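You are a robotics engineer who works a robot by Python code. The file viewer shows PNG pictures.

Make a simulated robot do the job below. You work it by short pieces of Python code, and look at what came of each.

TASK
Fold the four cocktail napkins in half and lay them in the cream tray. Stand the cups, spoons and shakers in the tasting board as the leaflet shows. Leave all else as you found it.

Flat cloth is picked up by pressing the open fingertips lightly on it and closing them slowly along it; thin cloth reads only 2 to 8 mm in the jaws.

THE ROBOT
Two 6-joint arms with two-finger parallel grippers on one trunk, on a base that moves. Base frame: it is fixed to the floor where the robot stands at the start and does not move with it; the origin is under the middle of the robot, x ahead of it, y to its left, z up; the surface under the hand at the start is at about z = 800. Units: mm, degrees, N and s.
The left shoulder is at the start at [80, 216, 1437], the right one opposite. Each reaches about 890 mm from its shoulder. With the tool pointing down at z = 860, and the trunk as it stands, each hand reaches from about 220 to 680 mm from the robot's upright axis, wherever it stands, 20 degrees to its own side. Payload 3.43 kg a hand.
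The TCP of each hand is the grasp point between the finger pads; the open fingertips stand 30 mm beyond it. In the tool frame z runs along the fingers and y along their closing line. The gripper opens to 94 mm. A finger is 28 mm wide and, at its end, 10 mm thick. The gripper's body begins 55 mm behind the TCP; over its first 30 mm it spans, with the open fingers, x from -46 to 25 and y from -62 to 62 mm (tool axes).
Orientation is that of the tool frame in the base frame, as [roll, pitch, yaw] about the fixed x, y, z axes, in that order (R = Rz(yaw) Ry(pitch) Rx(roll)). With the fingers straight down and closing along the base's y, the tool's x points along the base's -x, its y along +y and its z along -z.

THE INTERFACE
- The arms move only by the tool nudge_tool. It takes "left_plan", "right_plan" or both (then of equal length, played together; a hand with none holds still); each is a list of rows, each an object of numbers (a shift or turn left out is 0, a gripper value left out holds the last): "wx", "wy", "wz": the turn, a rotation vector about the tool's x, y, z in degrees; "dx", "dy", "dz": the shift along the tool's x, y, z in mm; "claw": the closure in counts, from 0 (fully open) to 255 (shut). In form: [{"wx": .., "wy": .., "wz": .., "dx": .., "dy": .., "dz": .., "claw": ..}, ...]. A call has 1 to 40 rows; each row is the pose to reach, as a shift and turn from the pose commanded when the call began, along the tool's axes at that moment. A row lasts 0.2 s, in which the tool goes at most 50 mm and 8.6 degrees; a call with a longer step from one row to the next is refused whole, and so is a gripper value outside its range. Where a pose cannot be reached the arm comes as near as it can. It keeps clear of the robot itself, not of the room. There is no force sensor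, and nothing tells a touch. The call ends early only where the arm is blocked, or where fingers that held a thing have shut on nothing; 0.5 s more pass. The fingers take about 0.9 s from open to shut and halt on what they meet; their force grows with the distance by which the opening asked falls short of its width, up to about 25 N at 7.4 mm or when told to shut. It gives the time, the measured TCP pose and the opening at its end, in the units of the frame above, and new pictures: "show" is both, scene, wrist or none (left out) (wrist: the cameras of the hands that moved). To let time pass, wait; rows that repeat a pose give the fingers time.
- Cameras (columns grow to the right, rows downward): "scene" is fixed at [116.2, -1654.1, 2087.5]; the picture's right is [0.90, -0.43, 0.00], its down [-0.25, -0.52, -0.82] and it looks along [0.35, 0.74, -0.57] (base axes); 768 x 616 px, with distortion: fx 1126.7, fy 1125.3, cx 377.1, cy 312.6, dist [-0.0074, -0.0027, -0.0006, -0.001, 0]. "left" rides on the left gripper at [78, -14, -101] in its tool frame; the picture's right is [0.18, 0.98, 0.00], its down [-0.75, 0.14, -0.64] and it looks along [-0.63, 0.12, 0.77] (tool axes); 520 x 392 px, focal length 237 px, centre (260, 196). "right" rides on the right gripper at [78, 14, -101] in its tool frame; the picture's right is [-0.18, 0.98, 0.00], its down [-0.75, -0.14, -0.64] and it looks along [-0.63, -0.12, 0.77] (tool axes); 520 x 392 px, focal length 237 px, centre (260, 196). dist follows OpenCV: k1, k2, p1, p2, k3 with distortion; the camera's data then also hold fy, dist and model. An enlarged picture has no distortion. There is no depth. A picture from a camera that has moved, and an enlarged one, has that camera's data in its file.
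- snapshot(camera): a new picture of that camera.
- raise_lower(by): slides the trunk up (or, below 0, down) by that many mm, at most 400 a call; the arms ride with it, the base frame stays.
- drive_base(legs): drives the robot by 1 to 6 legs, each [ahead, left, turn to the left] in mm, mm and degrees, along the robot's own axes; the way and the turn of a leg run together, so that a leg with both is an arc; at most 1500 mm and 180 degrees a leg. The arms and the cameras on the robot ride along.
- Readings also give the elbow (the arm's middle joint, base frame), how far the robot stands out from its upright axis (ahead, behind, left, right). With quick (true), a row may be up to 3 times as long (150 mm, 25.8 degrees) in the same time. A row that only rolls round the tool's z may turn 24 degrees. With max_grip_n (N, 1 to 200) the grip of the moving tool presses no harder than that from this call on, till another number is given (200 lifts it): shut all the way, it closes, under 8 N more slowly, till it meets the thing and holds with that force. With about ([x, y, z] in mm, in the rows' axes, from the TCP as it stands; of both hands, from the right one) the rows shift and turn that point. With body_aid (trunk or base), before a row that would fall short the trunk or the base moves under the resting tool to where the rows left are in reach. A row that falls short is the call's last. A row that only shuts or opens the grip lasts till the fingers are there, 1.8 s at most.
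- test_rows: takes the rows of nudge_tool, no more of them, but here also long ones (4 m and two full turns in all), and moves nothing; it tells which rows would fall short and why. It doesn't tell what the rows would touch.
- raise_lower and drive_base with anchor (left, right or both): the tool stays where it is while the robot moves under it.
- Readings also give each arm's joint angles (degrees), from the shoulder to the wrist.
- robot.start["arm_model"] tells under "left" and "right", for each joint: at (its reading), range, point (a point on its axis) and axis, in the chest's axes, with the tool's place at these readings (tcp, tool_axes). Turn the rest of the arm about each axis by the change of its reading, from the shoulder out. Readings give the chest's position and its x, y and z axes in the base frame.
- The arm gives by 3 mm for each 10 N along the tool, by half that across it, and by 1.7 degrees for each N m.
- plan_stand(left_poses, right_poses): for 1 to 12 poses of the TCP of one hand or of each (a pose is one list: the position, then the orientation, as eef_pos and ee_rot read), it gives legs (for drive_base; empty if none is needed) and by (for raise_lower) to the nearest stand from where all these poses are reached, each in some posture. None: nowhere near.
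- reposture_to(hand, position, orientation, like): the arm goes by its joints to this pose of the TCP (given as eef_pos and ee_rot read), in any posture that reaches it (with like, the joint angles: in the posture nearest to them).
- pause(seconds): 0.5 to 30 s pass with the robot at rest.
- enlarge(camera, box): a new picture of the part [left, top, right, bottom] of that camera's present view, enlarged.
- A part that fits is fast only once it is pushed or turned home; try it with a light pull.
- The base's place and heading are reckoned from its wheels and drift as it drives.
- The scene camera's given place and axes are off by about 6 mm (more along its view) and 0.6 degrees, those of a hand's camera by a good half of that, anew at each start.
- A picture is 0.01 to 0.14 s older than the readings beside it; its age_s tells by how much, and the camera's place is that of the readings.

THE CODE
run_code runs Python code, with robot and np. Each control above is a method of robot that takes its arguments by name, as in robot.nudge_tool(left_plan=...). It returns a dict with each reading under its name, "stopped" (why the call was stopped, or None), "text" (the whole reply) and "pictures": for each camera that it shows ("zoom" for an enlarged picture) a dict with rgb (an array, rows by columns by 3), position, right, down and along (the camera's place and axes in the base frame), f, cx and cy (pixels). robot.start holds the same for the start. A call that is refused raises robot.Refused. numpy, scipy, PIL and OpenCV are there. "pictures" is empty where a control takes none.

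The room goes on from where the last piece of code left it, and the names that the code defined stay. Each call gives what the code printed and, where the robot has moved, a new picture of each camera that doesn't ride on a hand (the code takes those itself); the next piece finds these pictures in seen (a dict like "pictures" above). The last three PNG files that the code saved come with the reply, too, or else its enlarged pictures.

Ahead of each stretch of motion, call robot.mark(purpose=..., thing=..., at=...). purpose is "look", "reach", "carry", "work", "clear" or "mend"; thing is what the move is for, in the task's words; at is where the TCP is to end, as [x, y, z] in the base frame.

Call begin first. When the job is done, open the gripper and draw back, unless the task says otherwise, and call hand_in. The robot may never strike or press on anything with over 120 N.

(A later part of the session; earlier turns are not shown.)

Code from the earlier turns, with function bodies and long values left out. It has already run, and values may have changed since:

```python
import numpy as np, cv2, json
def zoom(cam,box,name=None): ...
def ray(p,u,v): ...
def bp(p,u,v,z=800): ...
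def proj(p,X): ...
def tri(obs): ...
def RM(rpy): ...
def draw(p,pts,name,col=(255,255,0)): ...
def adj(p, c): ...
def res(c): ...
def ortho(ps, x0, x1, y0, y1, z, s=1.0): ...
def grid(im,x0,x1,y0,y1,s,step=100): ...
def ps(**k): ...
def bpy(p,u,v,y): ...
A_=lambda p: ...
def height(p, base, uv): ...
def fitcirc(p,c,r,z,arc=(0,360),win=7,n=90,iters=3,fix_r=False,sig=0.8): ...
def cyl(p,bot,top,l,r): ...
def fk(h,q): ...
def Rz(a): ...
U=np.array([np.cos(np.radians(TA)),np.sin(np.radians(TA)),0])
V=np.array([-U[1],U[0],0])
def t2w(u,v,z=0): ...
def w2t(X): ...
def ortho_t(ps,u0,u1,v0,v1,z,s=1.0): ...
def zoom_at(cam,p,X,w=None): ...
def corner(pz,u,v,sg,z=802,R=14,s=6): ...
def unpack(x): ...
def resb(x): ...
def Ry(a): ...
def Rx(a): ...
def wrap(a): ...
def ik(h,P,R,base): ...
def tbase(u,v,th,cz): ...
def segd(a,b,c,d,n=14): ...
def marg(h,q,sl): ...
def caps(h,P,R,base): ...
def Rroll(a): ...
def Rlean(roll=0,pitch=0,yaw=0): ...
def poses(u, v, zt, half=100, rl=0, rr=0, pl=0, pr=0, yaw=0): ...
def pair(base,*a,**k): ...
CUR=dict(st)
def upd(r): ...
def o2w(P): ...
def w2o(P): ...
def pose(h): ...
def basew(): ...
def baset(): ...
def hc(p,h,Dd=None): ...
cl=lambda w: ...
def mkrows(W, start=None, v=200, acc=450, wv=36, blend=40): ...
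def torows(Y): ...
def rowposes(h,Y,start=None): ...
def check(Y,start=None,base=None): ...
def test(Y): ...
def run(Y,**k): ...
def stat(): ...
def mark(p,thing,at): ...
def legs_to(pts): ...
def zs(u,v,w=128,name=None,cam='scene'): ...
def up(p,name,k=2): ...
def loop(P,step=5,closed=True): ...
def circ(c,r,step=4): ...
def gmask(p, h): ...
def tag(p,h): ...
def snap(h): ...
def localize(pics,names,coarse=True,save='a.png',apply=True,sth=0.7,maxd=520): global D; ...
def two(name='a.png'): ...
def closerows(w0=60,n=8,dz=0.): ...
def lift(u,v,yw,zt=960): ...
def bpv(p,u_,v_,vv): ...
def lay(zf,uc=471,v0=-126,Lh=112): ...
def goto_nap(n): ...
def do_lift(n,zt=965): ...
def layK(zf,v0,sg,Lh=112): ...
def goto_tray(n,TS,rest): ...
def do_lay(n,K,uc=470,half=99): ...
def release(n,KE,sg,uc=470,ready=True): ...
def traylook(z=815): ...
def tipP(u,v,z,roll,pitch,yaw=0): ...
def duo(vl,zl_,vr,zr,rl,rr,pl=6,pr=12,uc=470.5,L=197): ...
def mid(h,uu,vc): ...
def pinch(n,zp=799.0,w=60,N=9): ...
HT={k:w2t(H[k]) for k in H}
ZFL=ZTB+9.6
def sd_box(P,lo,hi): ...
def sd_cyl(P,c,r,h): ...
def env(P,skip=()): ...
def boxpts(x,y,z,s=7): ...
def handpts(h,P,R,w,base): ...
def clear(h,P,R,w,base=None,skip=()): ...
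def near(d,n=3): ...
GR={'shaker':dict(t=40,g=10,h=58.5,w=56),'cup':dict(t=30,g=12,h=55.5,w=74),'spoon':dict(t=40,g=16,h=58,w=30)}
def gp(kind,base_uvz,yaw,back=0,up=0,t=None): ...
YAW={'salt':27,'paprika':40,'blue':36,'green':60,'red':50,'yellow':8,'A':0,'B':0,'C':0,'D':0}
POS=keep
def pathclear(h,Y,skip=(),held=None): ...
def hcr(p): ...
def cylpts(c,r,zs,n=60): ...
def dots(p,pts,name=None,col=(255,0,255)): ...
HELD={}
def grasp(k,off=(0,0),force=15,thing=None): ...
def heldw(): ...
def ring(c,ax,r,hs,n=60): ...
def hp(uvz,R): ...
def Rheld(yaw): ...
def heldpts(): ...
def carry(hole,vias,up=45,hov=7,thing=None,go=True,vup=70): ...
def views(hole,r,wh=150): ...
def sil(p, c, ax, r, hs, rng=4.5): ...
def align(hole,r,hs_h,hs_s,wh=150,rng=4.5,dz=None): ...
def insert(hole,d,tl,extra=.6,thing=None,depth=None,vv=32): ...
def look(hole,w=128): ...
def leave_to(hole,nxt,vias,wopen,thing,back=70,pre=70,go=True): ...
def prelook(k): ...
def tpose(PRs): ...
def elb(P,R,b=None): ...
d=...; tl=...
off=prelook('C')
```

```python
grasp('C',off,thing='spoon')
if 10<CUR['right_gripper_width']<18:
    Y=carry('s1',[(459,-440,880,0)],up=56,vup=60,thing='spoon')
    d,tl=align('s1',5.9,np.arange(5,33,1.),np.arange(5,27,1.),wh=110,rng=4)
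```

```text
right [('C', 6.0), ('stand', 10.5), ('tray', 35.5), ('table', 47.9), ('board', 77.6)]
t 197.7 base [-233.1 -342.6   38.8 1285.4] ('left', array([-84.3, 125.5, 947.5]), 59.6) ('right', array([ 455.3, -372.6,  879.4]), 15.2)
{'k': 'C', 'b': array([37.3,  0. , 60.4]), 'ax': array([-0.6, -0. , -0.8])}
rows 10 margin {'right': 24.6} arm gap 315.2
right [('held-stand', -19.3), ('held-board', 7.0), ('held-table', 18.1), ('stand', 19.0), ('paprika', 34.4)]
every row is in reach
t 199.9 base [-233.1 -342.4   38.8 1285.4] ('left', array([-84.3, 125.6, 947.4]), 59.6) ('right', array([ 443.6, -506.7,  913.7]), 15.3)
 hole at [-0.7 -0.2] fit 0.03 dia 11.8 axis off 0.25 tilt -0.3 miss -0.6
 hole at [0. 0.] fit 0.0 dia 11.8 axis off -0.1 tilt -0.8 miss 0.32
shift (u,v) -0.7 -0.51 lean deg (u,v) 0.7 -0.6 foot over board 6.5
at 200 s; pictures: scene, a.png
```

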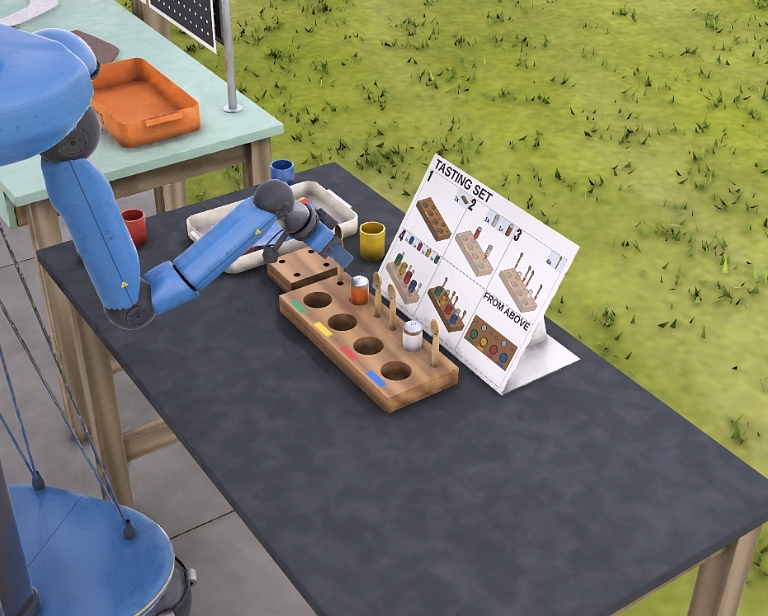

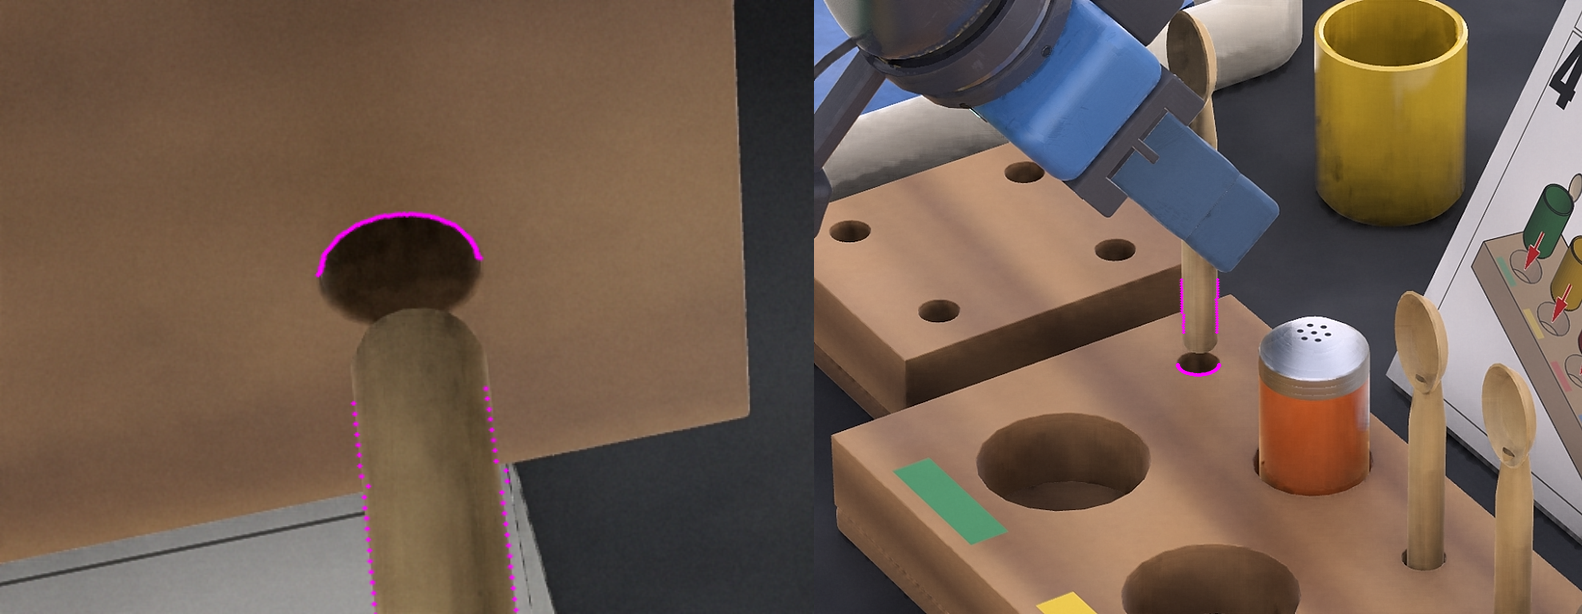

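```python
insert('s1',d,tl*.6,thing='spoon',extra=.8);look('s1')
keep={k:v.copy() for k,v in POS.items()};POS['C']=np.r_[HT['s1'][:2],ZFL];b=basew()
for k,t_,yw in[('blue',40,34),('blue',36,34),('red',30,45),('green',30,50),('green',30,65),('yellow',30,8)]:
    P,R=gp('cup',POS[k],yw,t=t_);q,sl=ik('right',P,R,b)[:2];print(k,t_,'pick',q,round(sl),near(clear('right',P,R,74,b)),tpose([(P-60*R[:,2],R),(P,R)])[:90])
    old=POS[k];POS[k]=np.r_[HT[k][:2],ZFL];P,R=gp('cup',POS[k],0,t=t_);q,sl=ik('right',P,R,b)[:2];print('    put',q,round(sl),near(clear('right',P,R,66,b),4),tpose([(P+[0,0,70],R),(P,R),(P-55*R[:,2],R)])[:90]);POS[k]=old
POS=keep
```

```text
t 201.8 base [-233.1 -342.6   38.8 1285.4] ('left', array([-84.3, 125.5, 947.5]), 59.6) ('right', array([ 443.4, -506.7,  879.2]), 15.3)
foot z - floor -0.1 moved [ 0.4 -0.3]
blue 40 pick [  4.8  46.7  42.3   0.  -49.   -0.1] 23 [('blue', 9.8), ('tray', 13.1), ('table', 32.7)] every row is in reach
    put [ 89.   16.   95.8  29.8 -84.4 -45.9] 172 [('board', 4.9), ('blue', 5.8), ('salt', 27.4), ('B', 40.7)] every row is in reach
blue 36 pick [  4.8  50.3  37.    0.  -51.3  -0.1] 16 [('blue', 9.8), ('tray', 12.8), ('table', 32.7)] every row is in reach
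    put [ 87.8  17.6  95.2  26.4 -87.6 -44.2] 170 [('board', 4.9), ('blue', 5.8), ('salt', 27.8), ('B', 41.1)] every row is in reach
red 30 pick [-24.7   2.1 116.2  -9.1 -89.6  16.2] 260 [('red', 9.8), ('green', 30.5), ('table', 32.9)] every row is in reach
    put [ 77.4  10.8 107.1  18.2 -93.5 -33.6] 219 [('board', 5.1), ('red', 5.8), ('salt', 29.3), ('A', 42.4)] every row is in reach
green 30 pick [-40.3  -5.6 124.6 -14.1 -92.2  25.1] 300 [('green', 9.8), ('table', 32.9), ('red', 35.1)] every row is in reach
    put [ 51.6  -1.3 122.    6.4 -91.3 -11. ] 287 [('board', 5.1), ('green', 5.8), ('paprika', 29.3), ('stand', 36.7)] every row is in reach
green 30 pick [-35.   -7.  126.   -4.4 -89.3   7.7] 307 [('green', 9.8), ('red', 28.8), ('table', 32.9)] every row is in reach
    put [ 51.6  -1.3 122.    6.4 -91.3 -11. ] 287 [('board', 5.1), ('green', 5.8), ('paprika', 29.3), ('stand', 36.7)] every row is in reach
yellow 30 pick [ 33.6  30.7  75.    1.5 -75.7  -2.9] 99 [('yellow', 9.8), ('table', 32.9), ('leaflet', 36.6)] every row is in reach
    put [ 66.    3.5 116.5  13.2 -92.7 -23.4] 261 [('board', 5.1), ('yellow', 5.8), ('paprika', 28.6), ('table', 42.5)] every row is in reach
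at 202 s; pictures: scene, a.png
```

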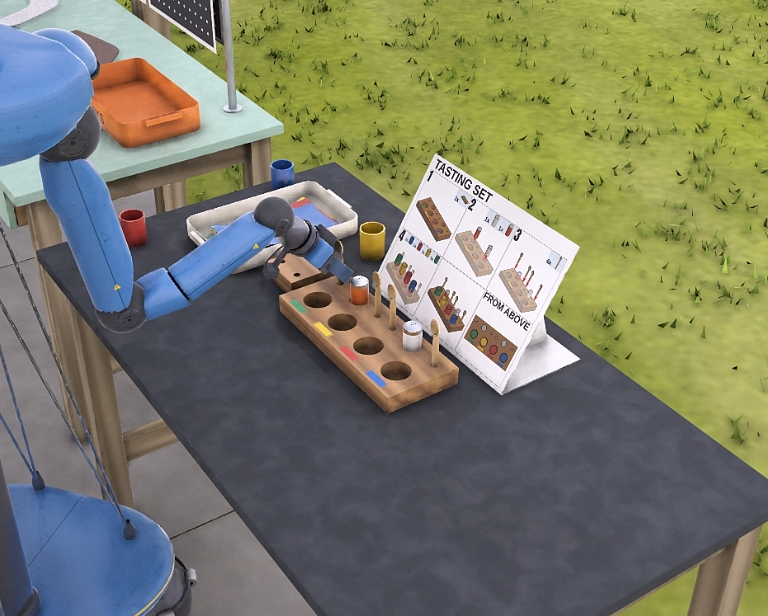

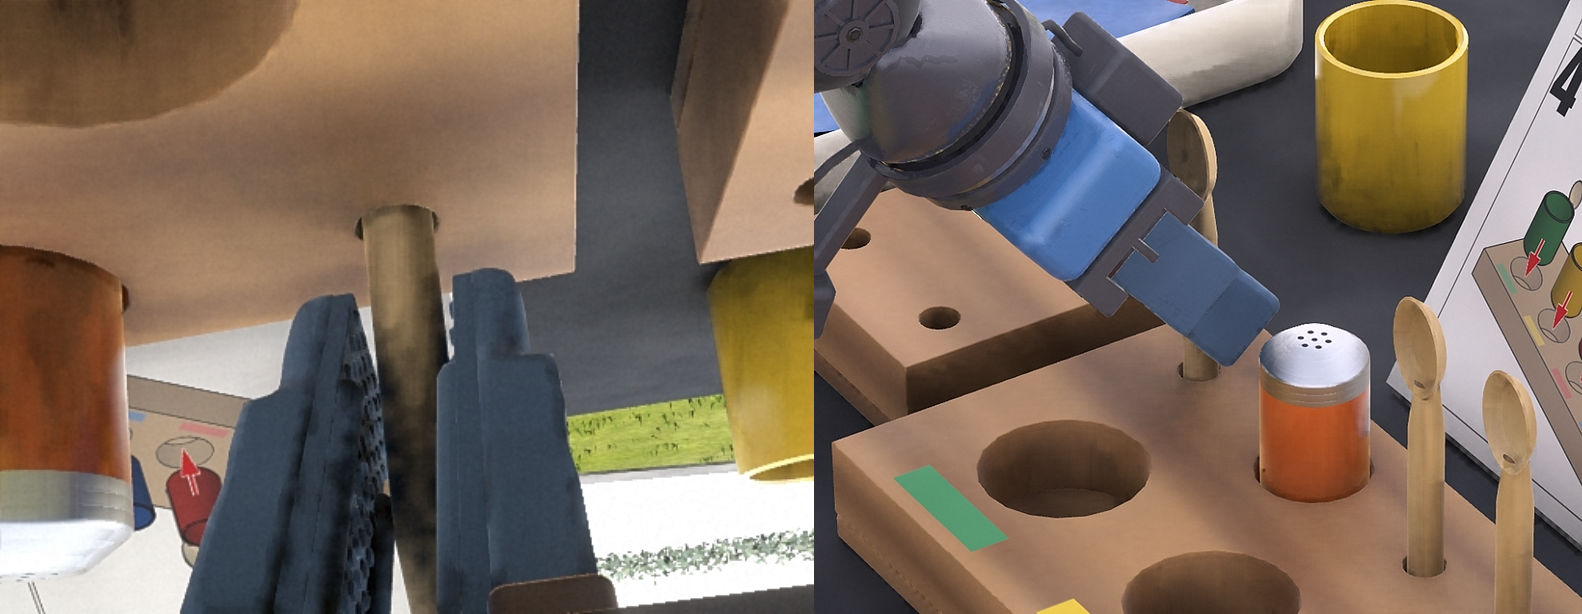

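```python
GR['cup'].update(t=40,g=15,h=53.5);YAW.update(blue=34,red=45,green=60,yellow=8)
leave_to('s1','blue',[(412,-380,945,10,40)],33,('spoon','blue cup'),back=64,pre=72)
off=prelook('blue');zs(375,300,150,'b.png')
```

```text
rows 15 margin {'right': 18.4} arm gap 315.2
right [('C', 8.0), ('board', 17.7), ('paprika', 18.5), ('stand', 32.5), ('blue', 40.6)]
every row is in reach
t 206.5 base [-233.1 -342.4   38.8 1285.4] ('left', array([-84.3, 125.6, 947.4]), 59.6) ('right', array([533.6, -74.8, 918.8]), 73.2)
blue dia 54.3 off 0.5 -1.0 tilt -0.1
at 206 s; pictures: scene, a.png, b.png
```

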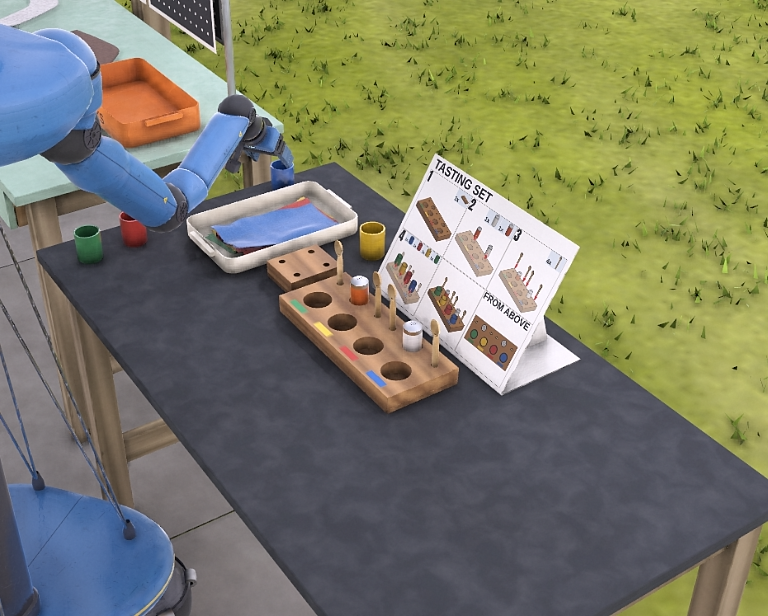

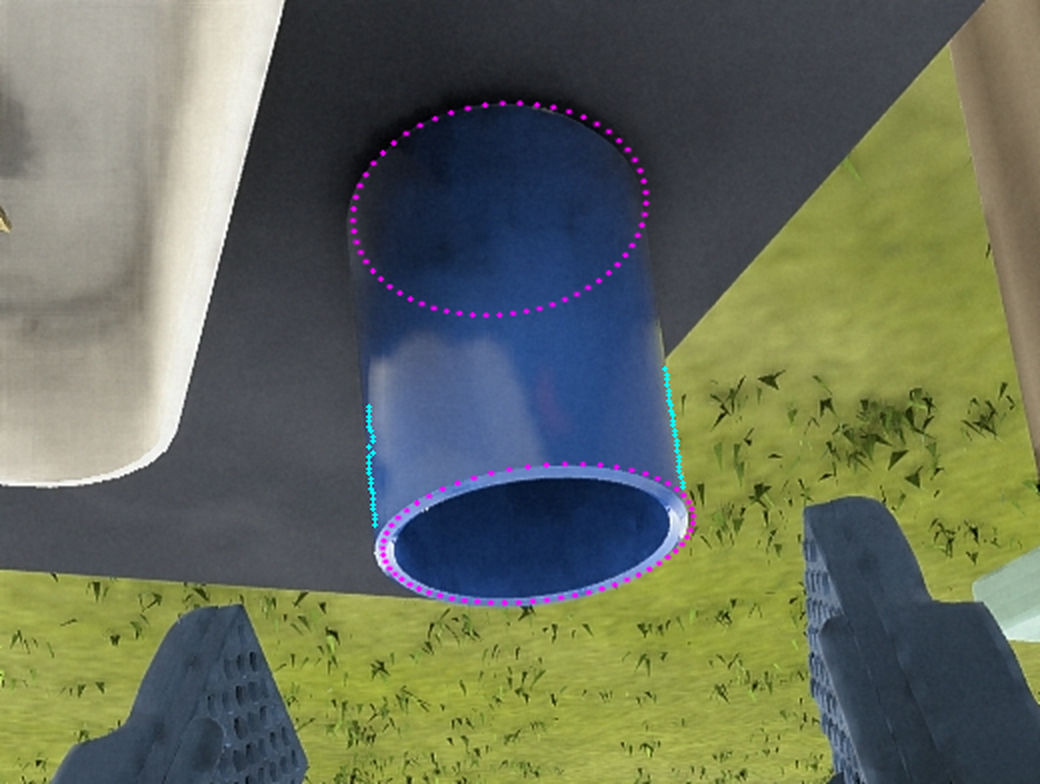

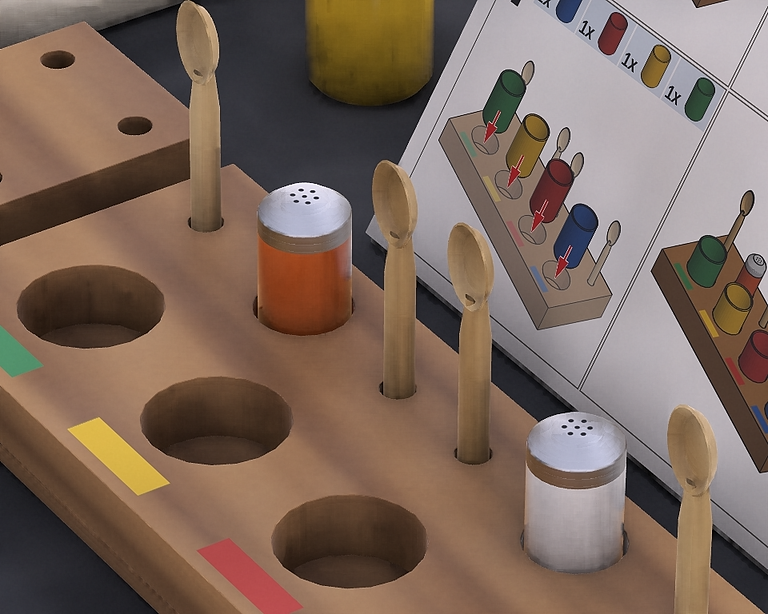

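```python
grasp('blue',off,force=12,thing='blue cup')
if 50<CUR['right_gripper_width']<59:
    Y=carry('blue',[(520,-120,888,28),(385,-380,880,8),(382,-640,876,0)],up=65,thing='blue cup',go=False)
    m=pathclear('right',Y,skip=['blue'],held=heldpts())
    if min(m.values())>5:
        Y=carry('blue',[(520,-120,888,28),(385,-380,880,8),(382,-640,876,0)],up=65,thing='blue cup')
        d,tl=align('blue',27.1,np.arange(6,30,1.),np.arange(5,24,1.),wh=200,rng=4)
```

```text
right [('blue', 8.7), ('tray', 11.3), ('table', 33.0), ('red', 185.1), ('stand', 201.6)]
t 209.7 base [-233.2 -342.5   38.8 1285.4] ('left', array([-84.4, 125.5, 947.4]), 59.6) ('right', array([574.5, -50.9, 864.5]), 52.8)
{'k': 'blue', 'b': array([34.1, -0. , 56.2]), 'ax': array([-0.6,  0. , -0.8])}
rows 26 margin {'right': 9.5} arm gap 315.0
right [('held-board', 7.0), ('held-table', 9.0), ('tray', 22.9), ('held-salt', 26.3), ('held-tray', 27.1)]
every row is in reach
right [('held-board', 7.0), ('held-table', 9.0), ('tray', 22.9), ('held-salt', 26.3), ('held-tray', 27.1)]
rows 26 margin {'right': 9.5} arm gap 315.0
right [('held-board', 7.0), ('held-table', 9.0), ('tray', 22.9), ('held-salt', 26.3), ('held-tray', 27.1)]
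every row is in reach
t 215.3 base [-232.9 -342.8   38.8 1285.4] ('left', array([-84.2, 125.3, 947.6]), 59.6) ('right', array([ 379.2, -804.1,  906.9]), 52.7)
 hole at [-1.1  0.4] fit 0.11 dia 55.05 axis off -0.73 tilt -0.2 miss 2.2
 hole at [-0. -0.] fit 0.1 dia 54.17 axis off 1.05 tilt -0.1 miss 1.03
shift (u,v) 0.28 2.18 lean deg (u,v) 0.0 -0.2 foot over board 5.0
at 215 s; pictures: scene, a.png
```

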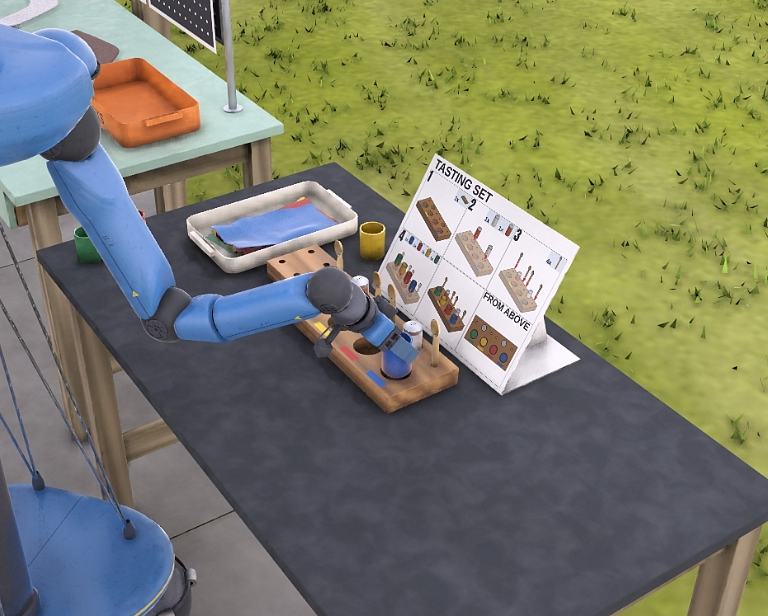

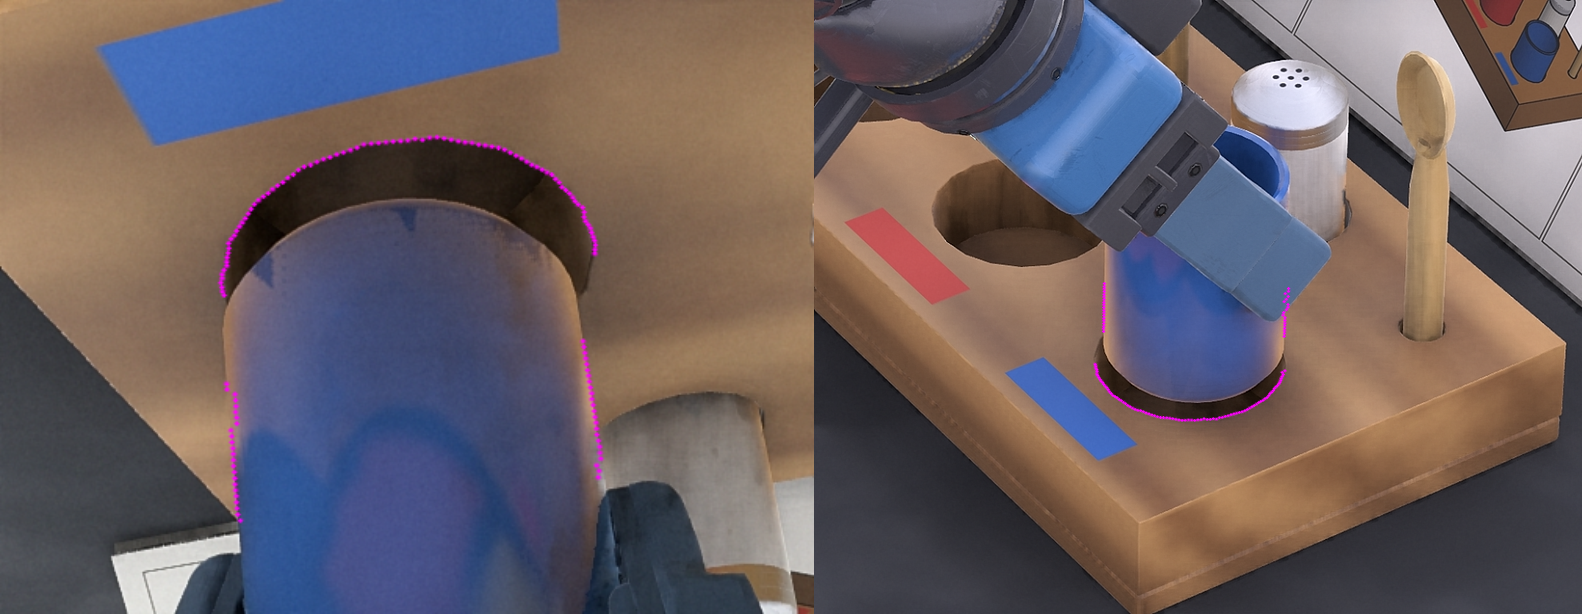

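```python
insert('blue',d-.15*V,tl,thing='blue cup',extra=.8);look('blue')
```

```text
t 217.2 base [-233.1 -342.6   38.8 1285.4] ('left', array([-84.4, 125.4, 947.5]), 59.6) ('right', array([ 378.9, -801.2,  874.5]), 52.7)
foot z - floor 0.4 moved [-0.   2.9]
at 217 s; pictures: scene, a.png
```

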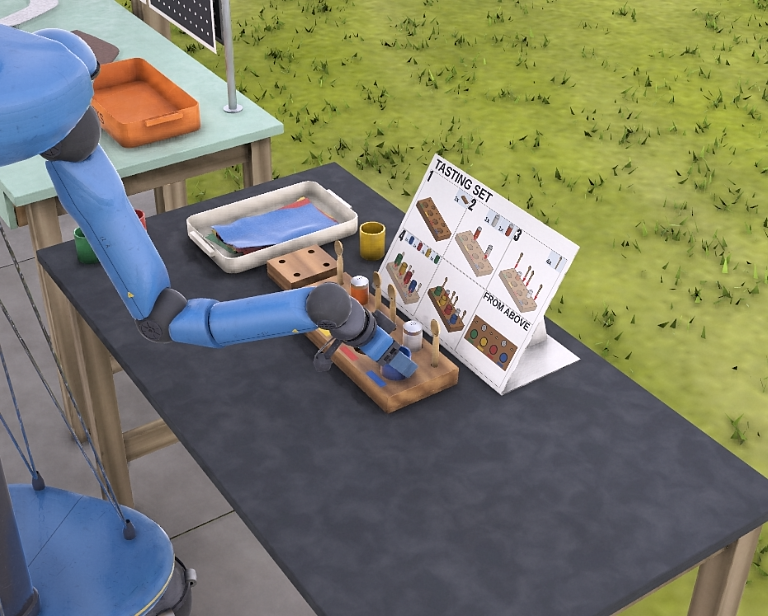

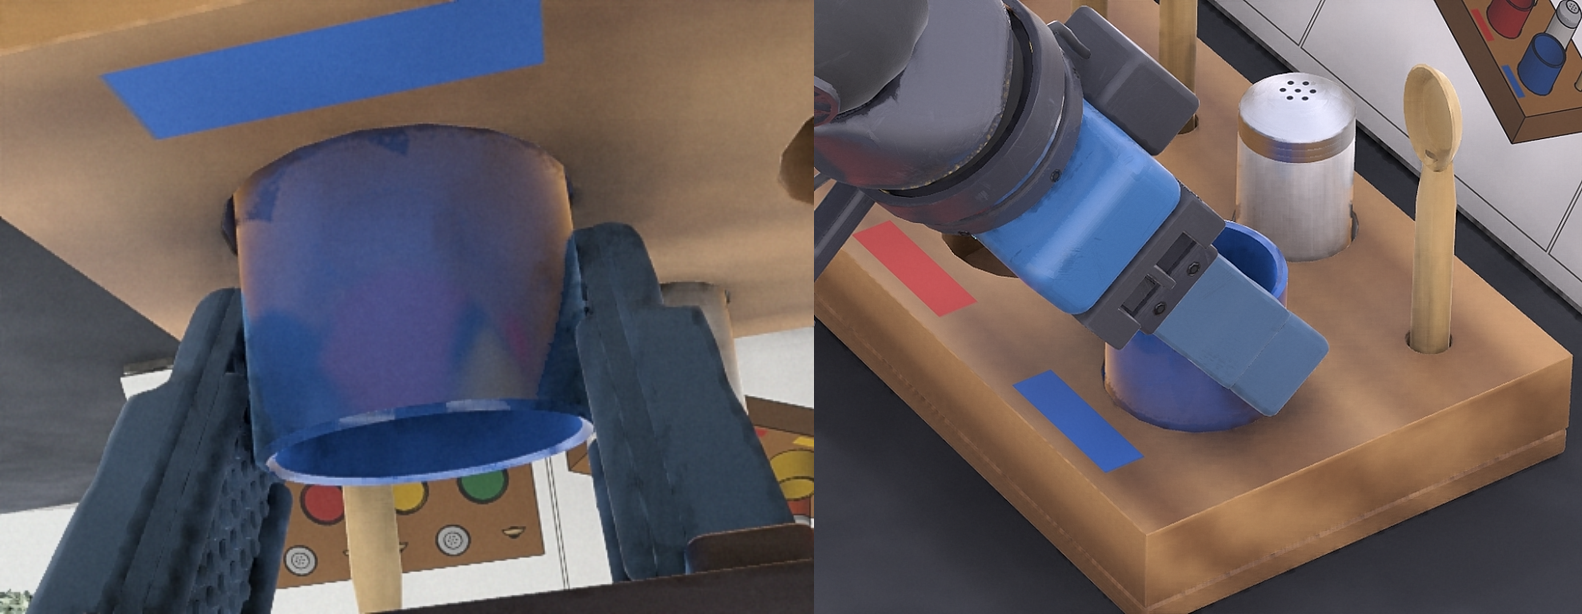

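```python
GR['cup'].update(t=30,g=14,h=53.8)
leave_to('blue','red',[(345,-520,930,5,30),(250,-250,930,30,30)],72,('blue cup','red cup'),back=58,pre=62)
if not HELD: off=prelook('red');zs(405,350,128,'b.png')
```

```text
rows 21 margin {'right': 5.5} arm gap 246.0
right [('blue', 7.4), ('board', 13.1), ('red', 29.4), ('green', 33.7), ('salt', 34.0)]
every row is in reach
t 223.0 base [-233.2 -342.5   38.8 1285.4] ('left', array([-84.3, 125.5, 947.4]), 59.6) ('right', array([171. , -99.3, 917.8]), 74.7)
red dia 54.4 off 0.5 -0.6 tilt 0.4
at 223 s; pictures: scene, a.png, b.png
```

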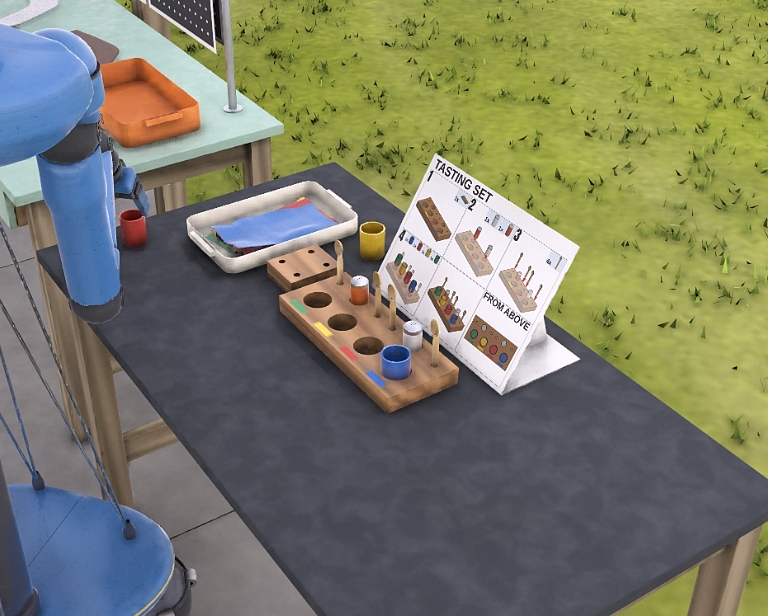

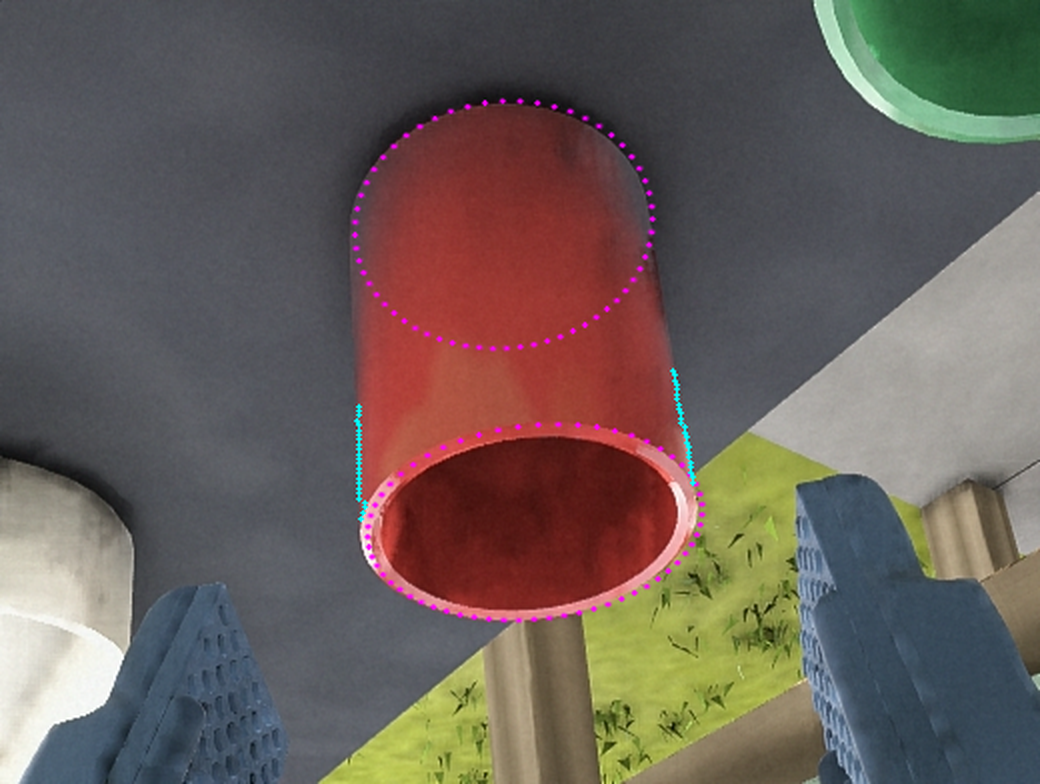

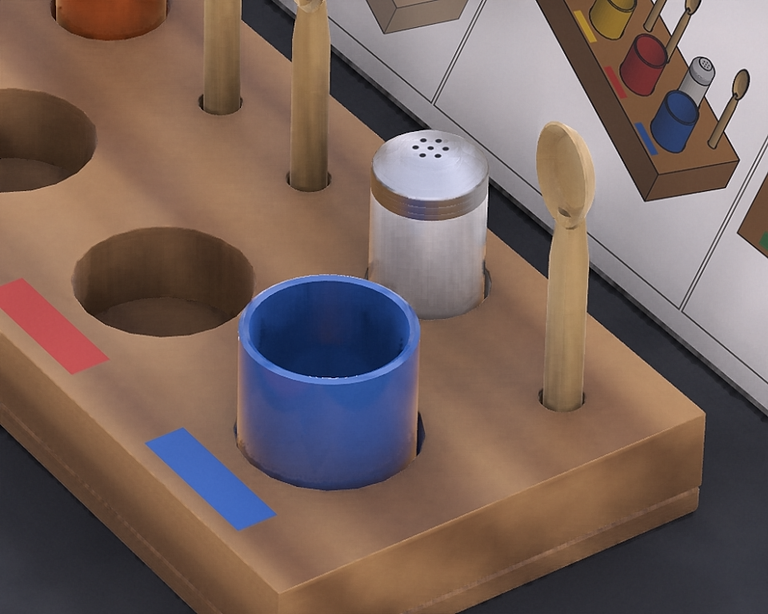

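```python
def cupgo(k,vias,up=60):
    grasp(k,off,force=12,thing=k+' cup')
    if not 50<CUR['right_gripper_width']<59: return None,None
    Y=carry(k,vias,up=up,hov=8,thing=k+' cup',go=False);m=pathclear('right',Y,skip=[k],held=heldpts())
    if min(m.values())<5 or 'every' not in test(Y): return None,None
    carry(k,vias,up=up,hov=8,thing=k+' cup');return align(k,27.1,np.arange(6,30,1.),np.arange(5,22,1.),wh=200,rng=4)
d,tl=cupgo('red',[(265,-220,870,30),(378,-470,874,6)])
```

```text
right [('red', 9.0), ('green', 29.7), ('table', 32.9), ('tray', 57.2), ('mint', 262.0)]
t 226.8 base [-233.2 -342.6   38.8 1285.4] ('left', array([-84.4, 125.5, 947.4]), 59.6) ('right', array([192. , -78.5, 865.5]), 53.4)
{'k': 'red', 'b': array([27.5, -0. , 60.3]), 'ax': array([-0.5,  0. , -0.9])}
rows 22 margin {'right': 8.8} arm gap 248.5
right [('held-board', 8.0), ('held-table', 9.2), ('blue', 26.7), ('held-paprika', 29.8), ('salt', 30.7)]
every row is in reach
right [('held-board', 8.0), ('held-table', 9.2), ('blue', 26.7), ('held-paprika', 29.8), ('salt', 30.7)]
every row is in reach
rows 22 margin {'right': 8.8} arm gap 248.5
right [('held-board', 8.0), ('held-table', 9.2), ('blue', 26.7), ('held-paprika', 29.8), ('salt', 30.7)]
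every row is in reach
t 231.7 base [-233.  -342.9   38.8 1285.4] ('left', array([-84.3, 125.3, 947.6]), 59.6) ('right', array([ 378.4, -713.6,  912. ]), 53.4)
 hole at [-1.1  0.4] fit 0.12 dia 54.93 axis off -0.5 tilt -0.3 miss 2.45
 hole at [ 0. -0.] fit 0.12 dia 54.12 axis off 0.86 tilt -0.4 miss -1.68
shift (u,v) 3.32 2.0 lean deg (u,v) 0.3 -0.1 foot over board 9.1
at 232 s; pictures: scene, a.png
```

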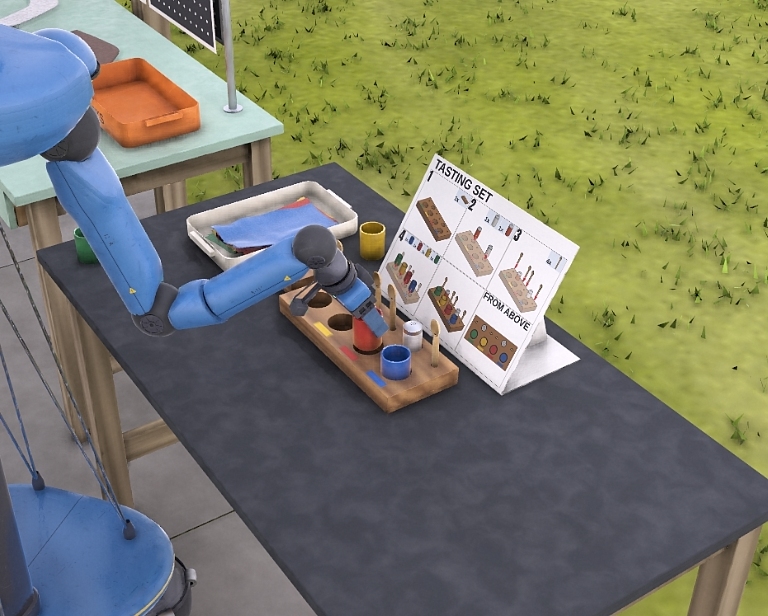

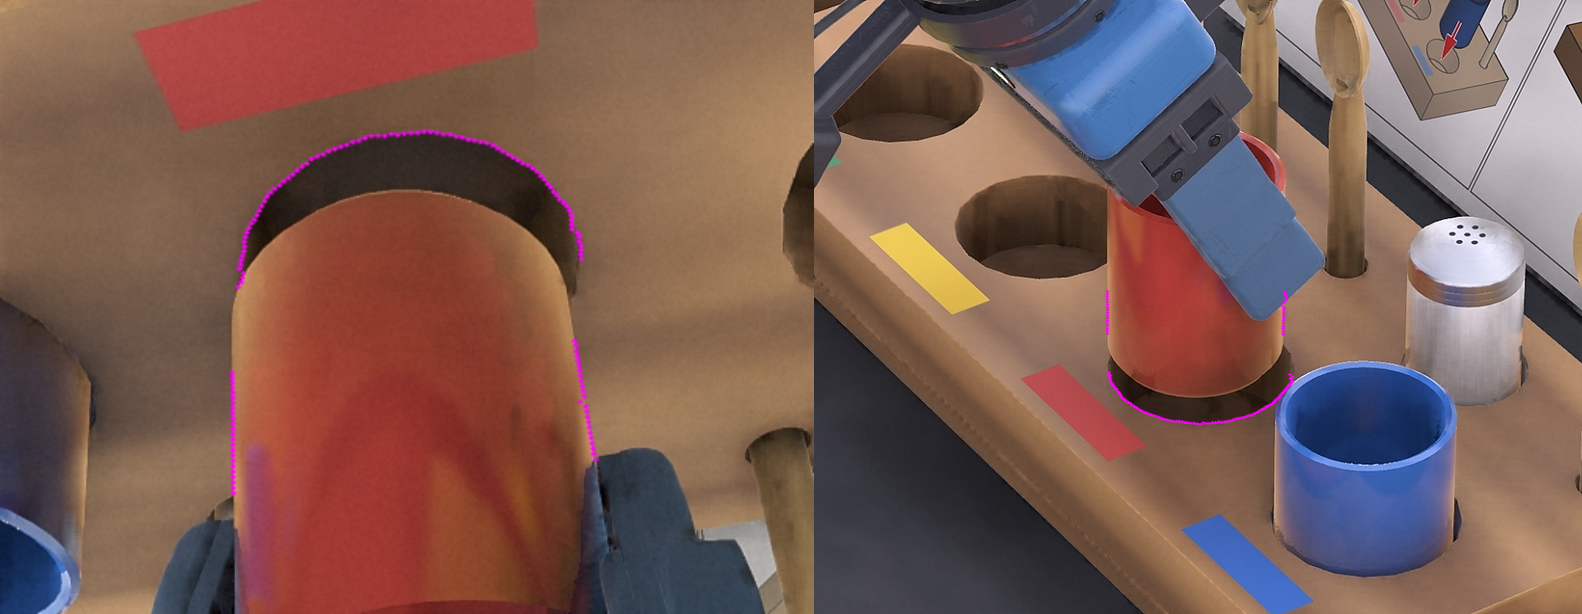

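```python
insert('red',d-.4*V,tl*.5,thing='red cup',extra=.8);look('red')
```

```text
t 233.5 base [-233.1 -342.6   38.8 1285.4] ('left', array([-84.3, 125.5, 947.5]), 59.6) ('right', array([ 381.3, -711.5,  875.4]), 53.4)
foot z - floor 0.3 moved [3.4 2.2]
at 234 s; pictures: scene, a.png
```

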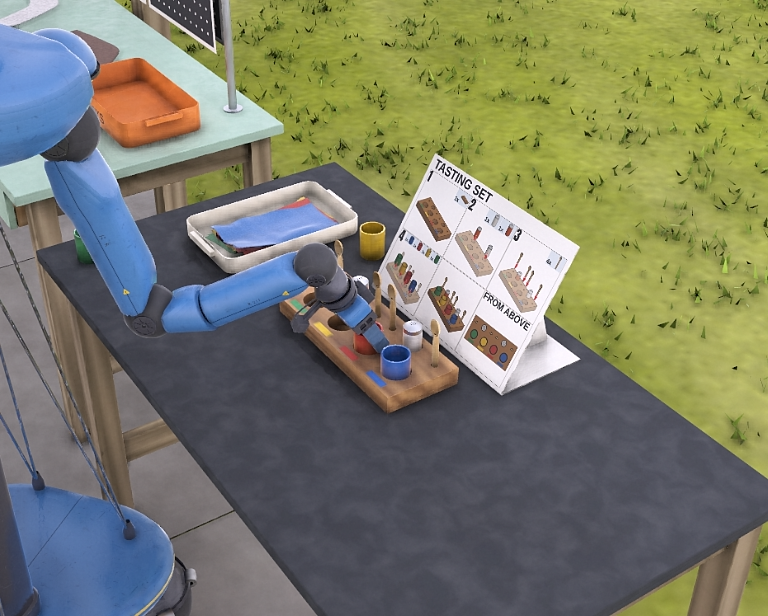

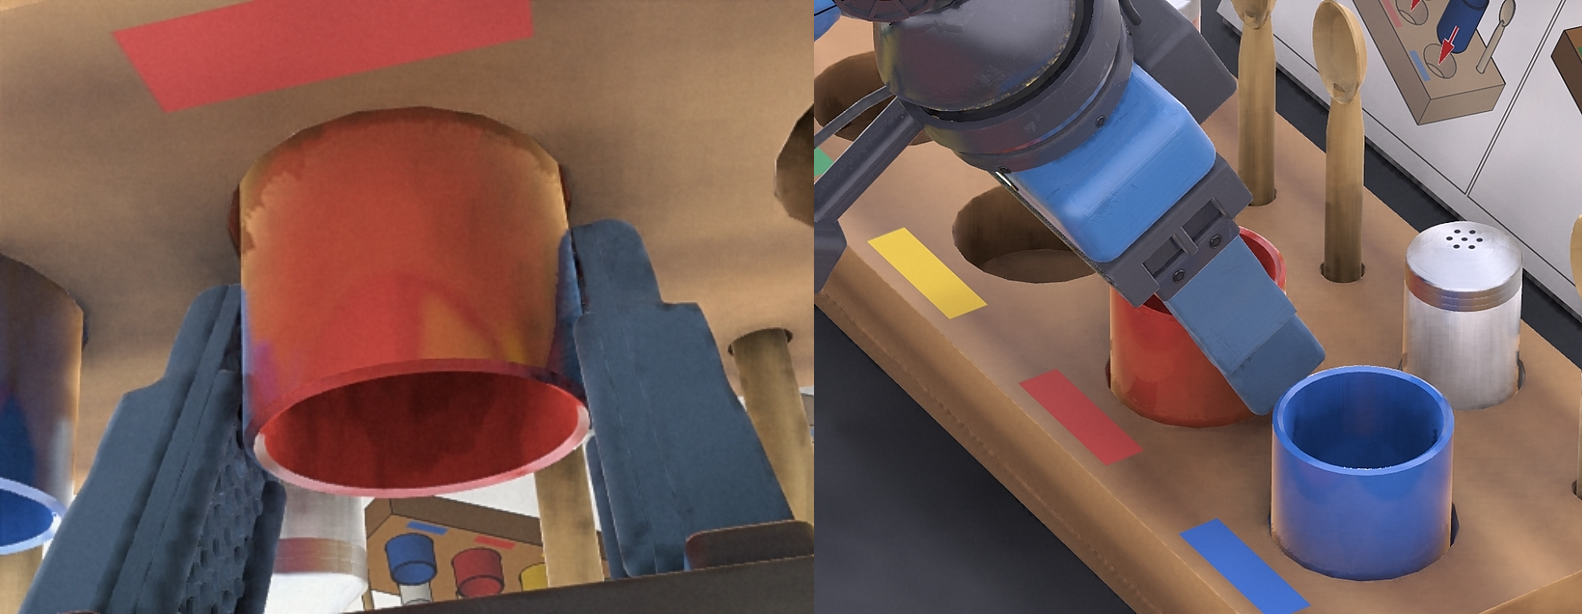

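```python
YAW['yellow']=4
leave_to('red','yellow',[(368,-400,935,2,31)],68,('red cup','yellow cup'),back=56,pre=62)
if not HELD: off=prelook('yellow');zs(390,340,128,'b.png')
```

```text
rows 15 margin {'right': 11.4} arm gap 315.2
right [('red', 6.0), ('board', 13.8), ('blue', 16.1), ('yellow', 32.8), ('salt', 33.1)]
every row is in reach
t 237.6 base [-232.9 -342.7   38.8 1285.4] ('left', array([-84.3, 125.4, 947.4]), 59.6) ('right', array([ 563.3, -400.3,  918.2]), 72.4)
yellow dia 54.4 off -0.1 -2.5 tilt -0.3
at 238 s; pictures: scene, a.png, b.png
```

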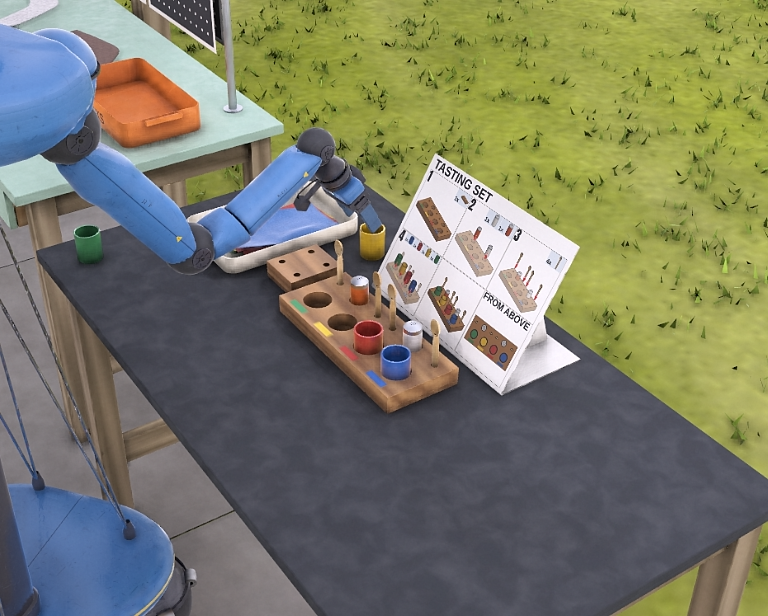

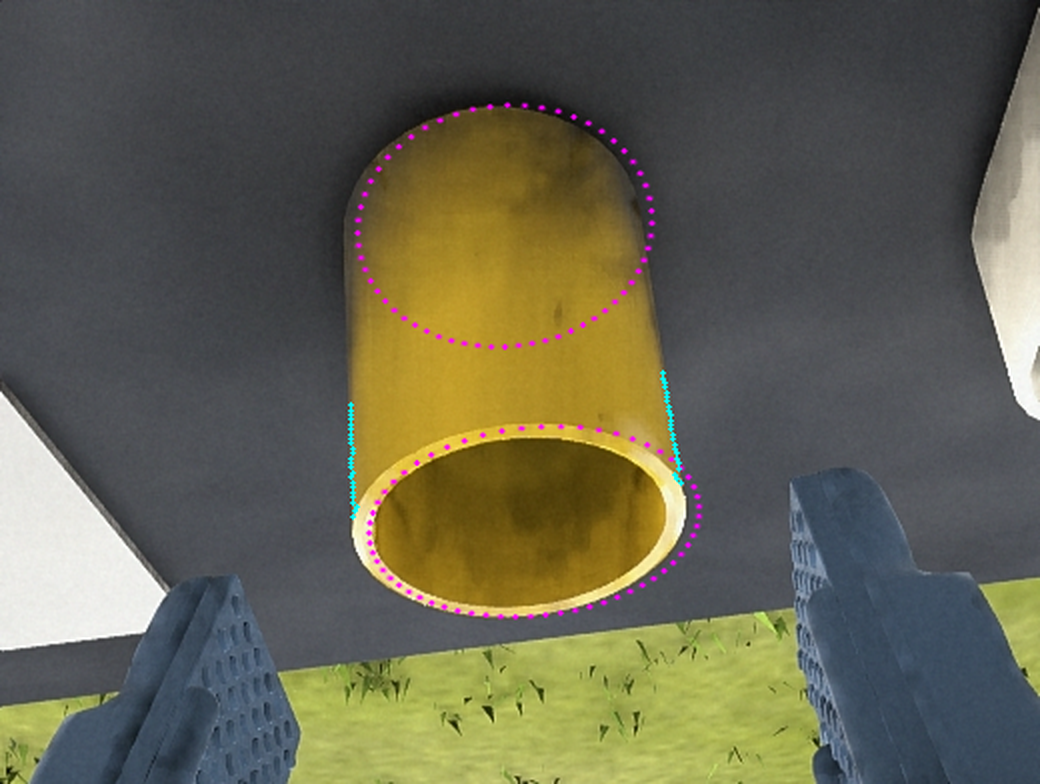

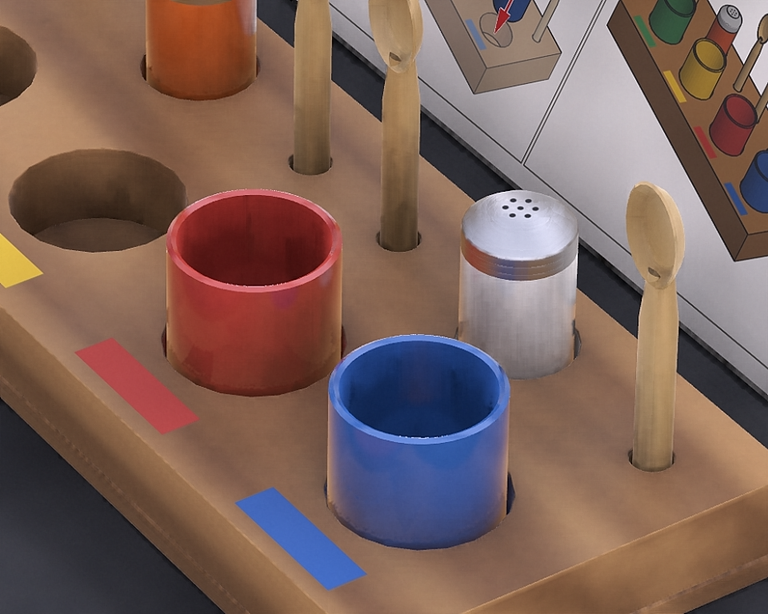

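```python
d,tl=cupgo('yellow',[(375,-395,876,2)],up=70)
```

```text
right [('yellow', 7.3), ('table', 32.9), ('leaflet', 35.7), ('tray', 39.8), ('stand', 55.6)]
t 240.8 base [-233.1 -342.3   38.8 1285.4] ('left', array([-84.3, 125.7, 947.3]), 59.6) ('right', array([ 594.9, -401.4,  866.1]), 52.6)
{'k': 'yellow', 'b': array([27.5, -0. , 61. ]), 'ax': array([-0.5,  0. , -0.9])}
rows 17 margin {'right': 10.2} arm gap 315.2
right [('held-board', 8.0), ('held-table', 8.9), ('held-paprika', 26.8), ('red', 27.2), ('paprika', 30.8)]
every row is in reach
right [('held-board', 8.0), ('held-table', 8.9), ('held-paprika', 26.8), ('red', 27.2), ('paprika', 30.8)]
every row is in reach
rows 17 margin {'right': 10.2} arm gap 315.2
right [('held-board', 8.0), ('held-table', 8.9), ('held-paprika', 26.8), ('red', 27.2), ('paprika', 30.8)]
every row is in reach
t 244.7 base [-232.9 -342.7   38.8 1285.4] ('left', array([-84.2, 125.4, 947.5]), 59.6) ('right', array([ 378.6, -621.9,  911.1]), 52.6)
 hole at [-1.2  0.2] fit 0.07 dia 55.18 axis off -0.91 tilt -0.1 miss 0.47
 hole at [-0.1  0. ] fit 0.13 dia 54.21 axis off 1.24 tilt -0.9 miss -2.4
shift (u,v) 2.88 0.08 lean deg (u,v) 1.4 -0.1 foot over board 7.6
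at 245 s; pictures: scene, a.png
```

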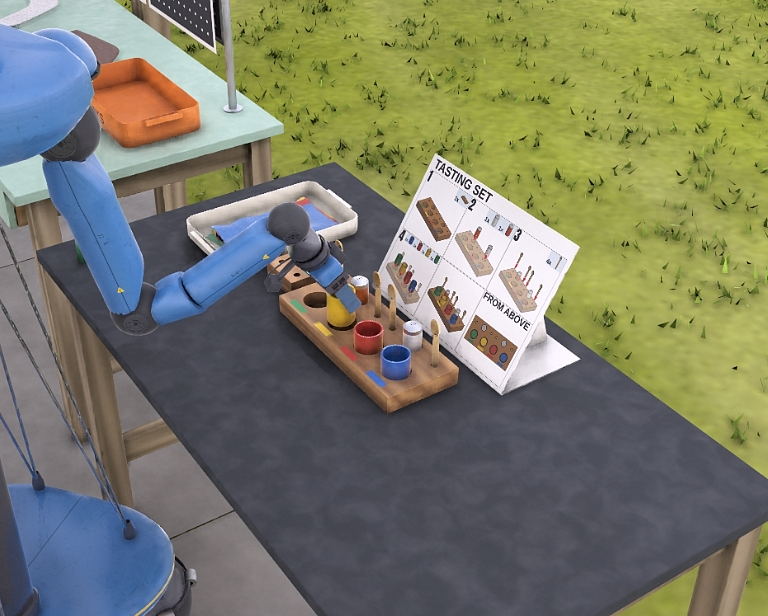

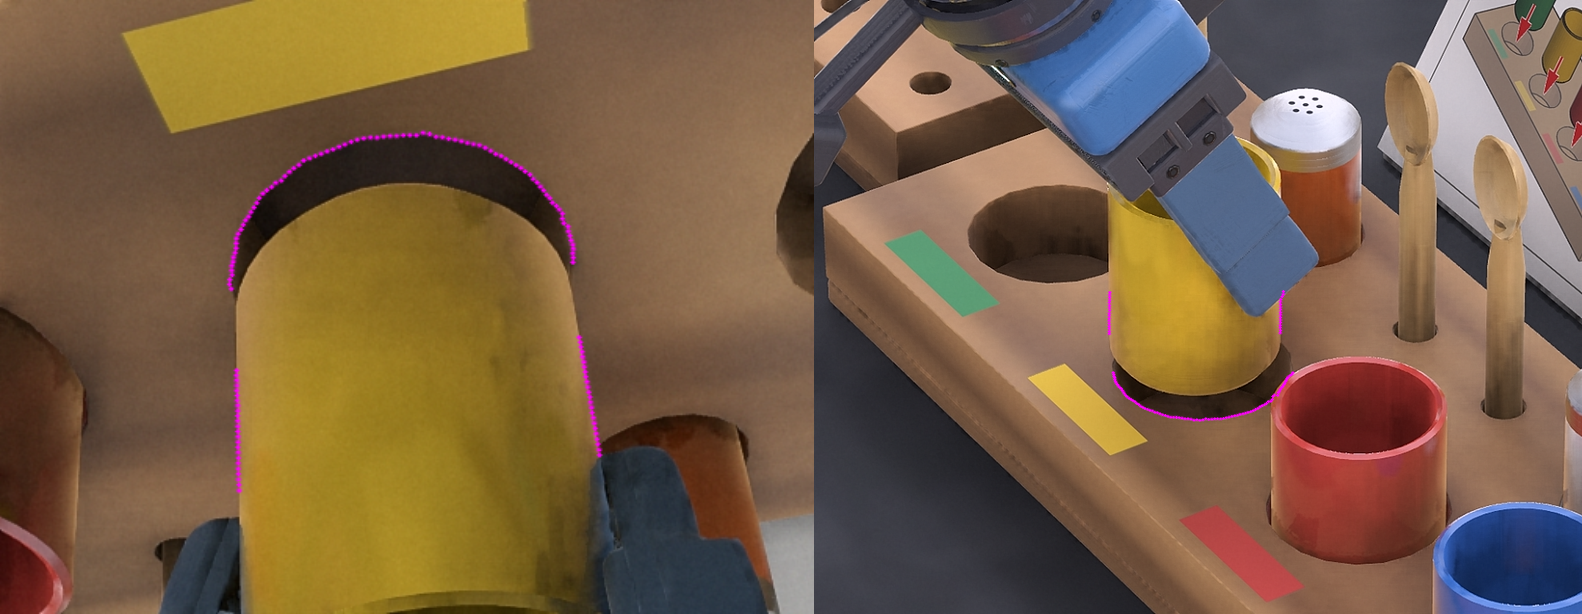

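```python
insert('yellow',2.65*U-.25*V,tl*.4,thing='yellow cup',extra=.8);look('yellow')
```

```text
t 246.7 base [-233.3 -342.4   38.8 1285.5] ('left', array([-84.5, 125.7, 947.5]), 59.6) ('right', array([ 381.1, -622.1,  876.2]), 52.6)
foot z - floor 0.5 moved [ 3.3 -0.1]
at 247 s; pictures: scene, a.png
```

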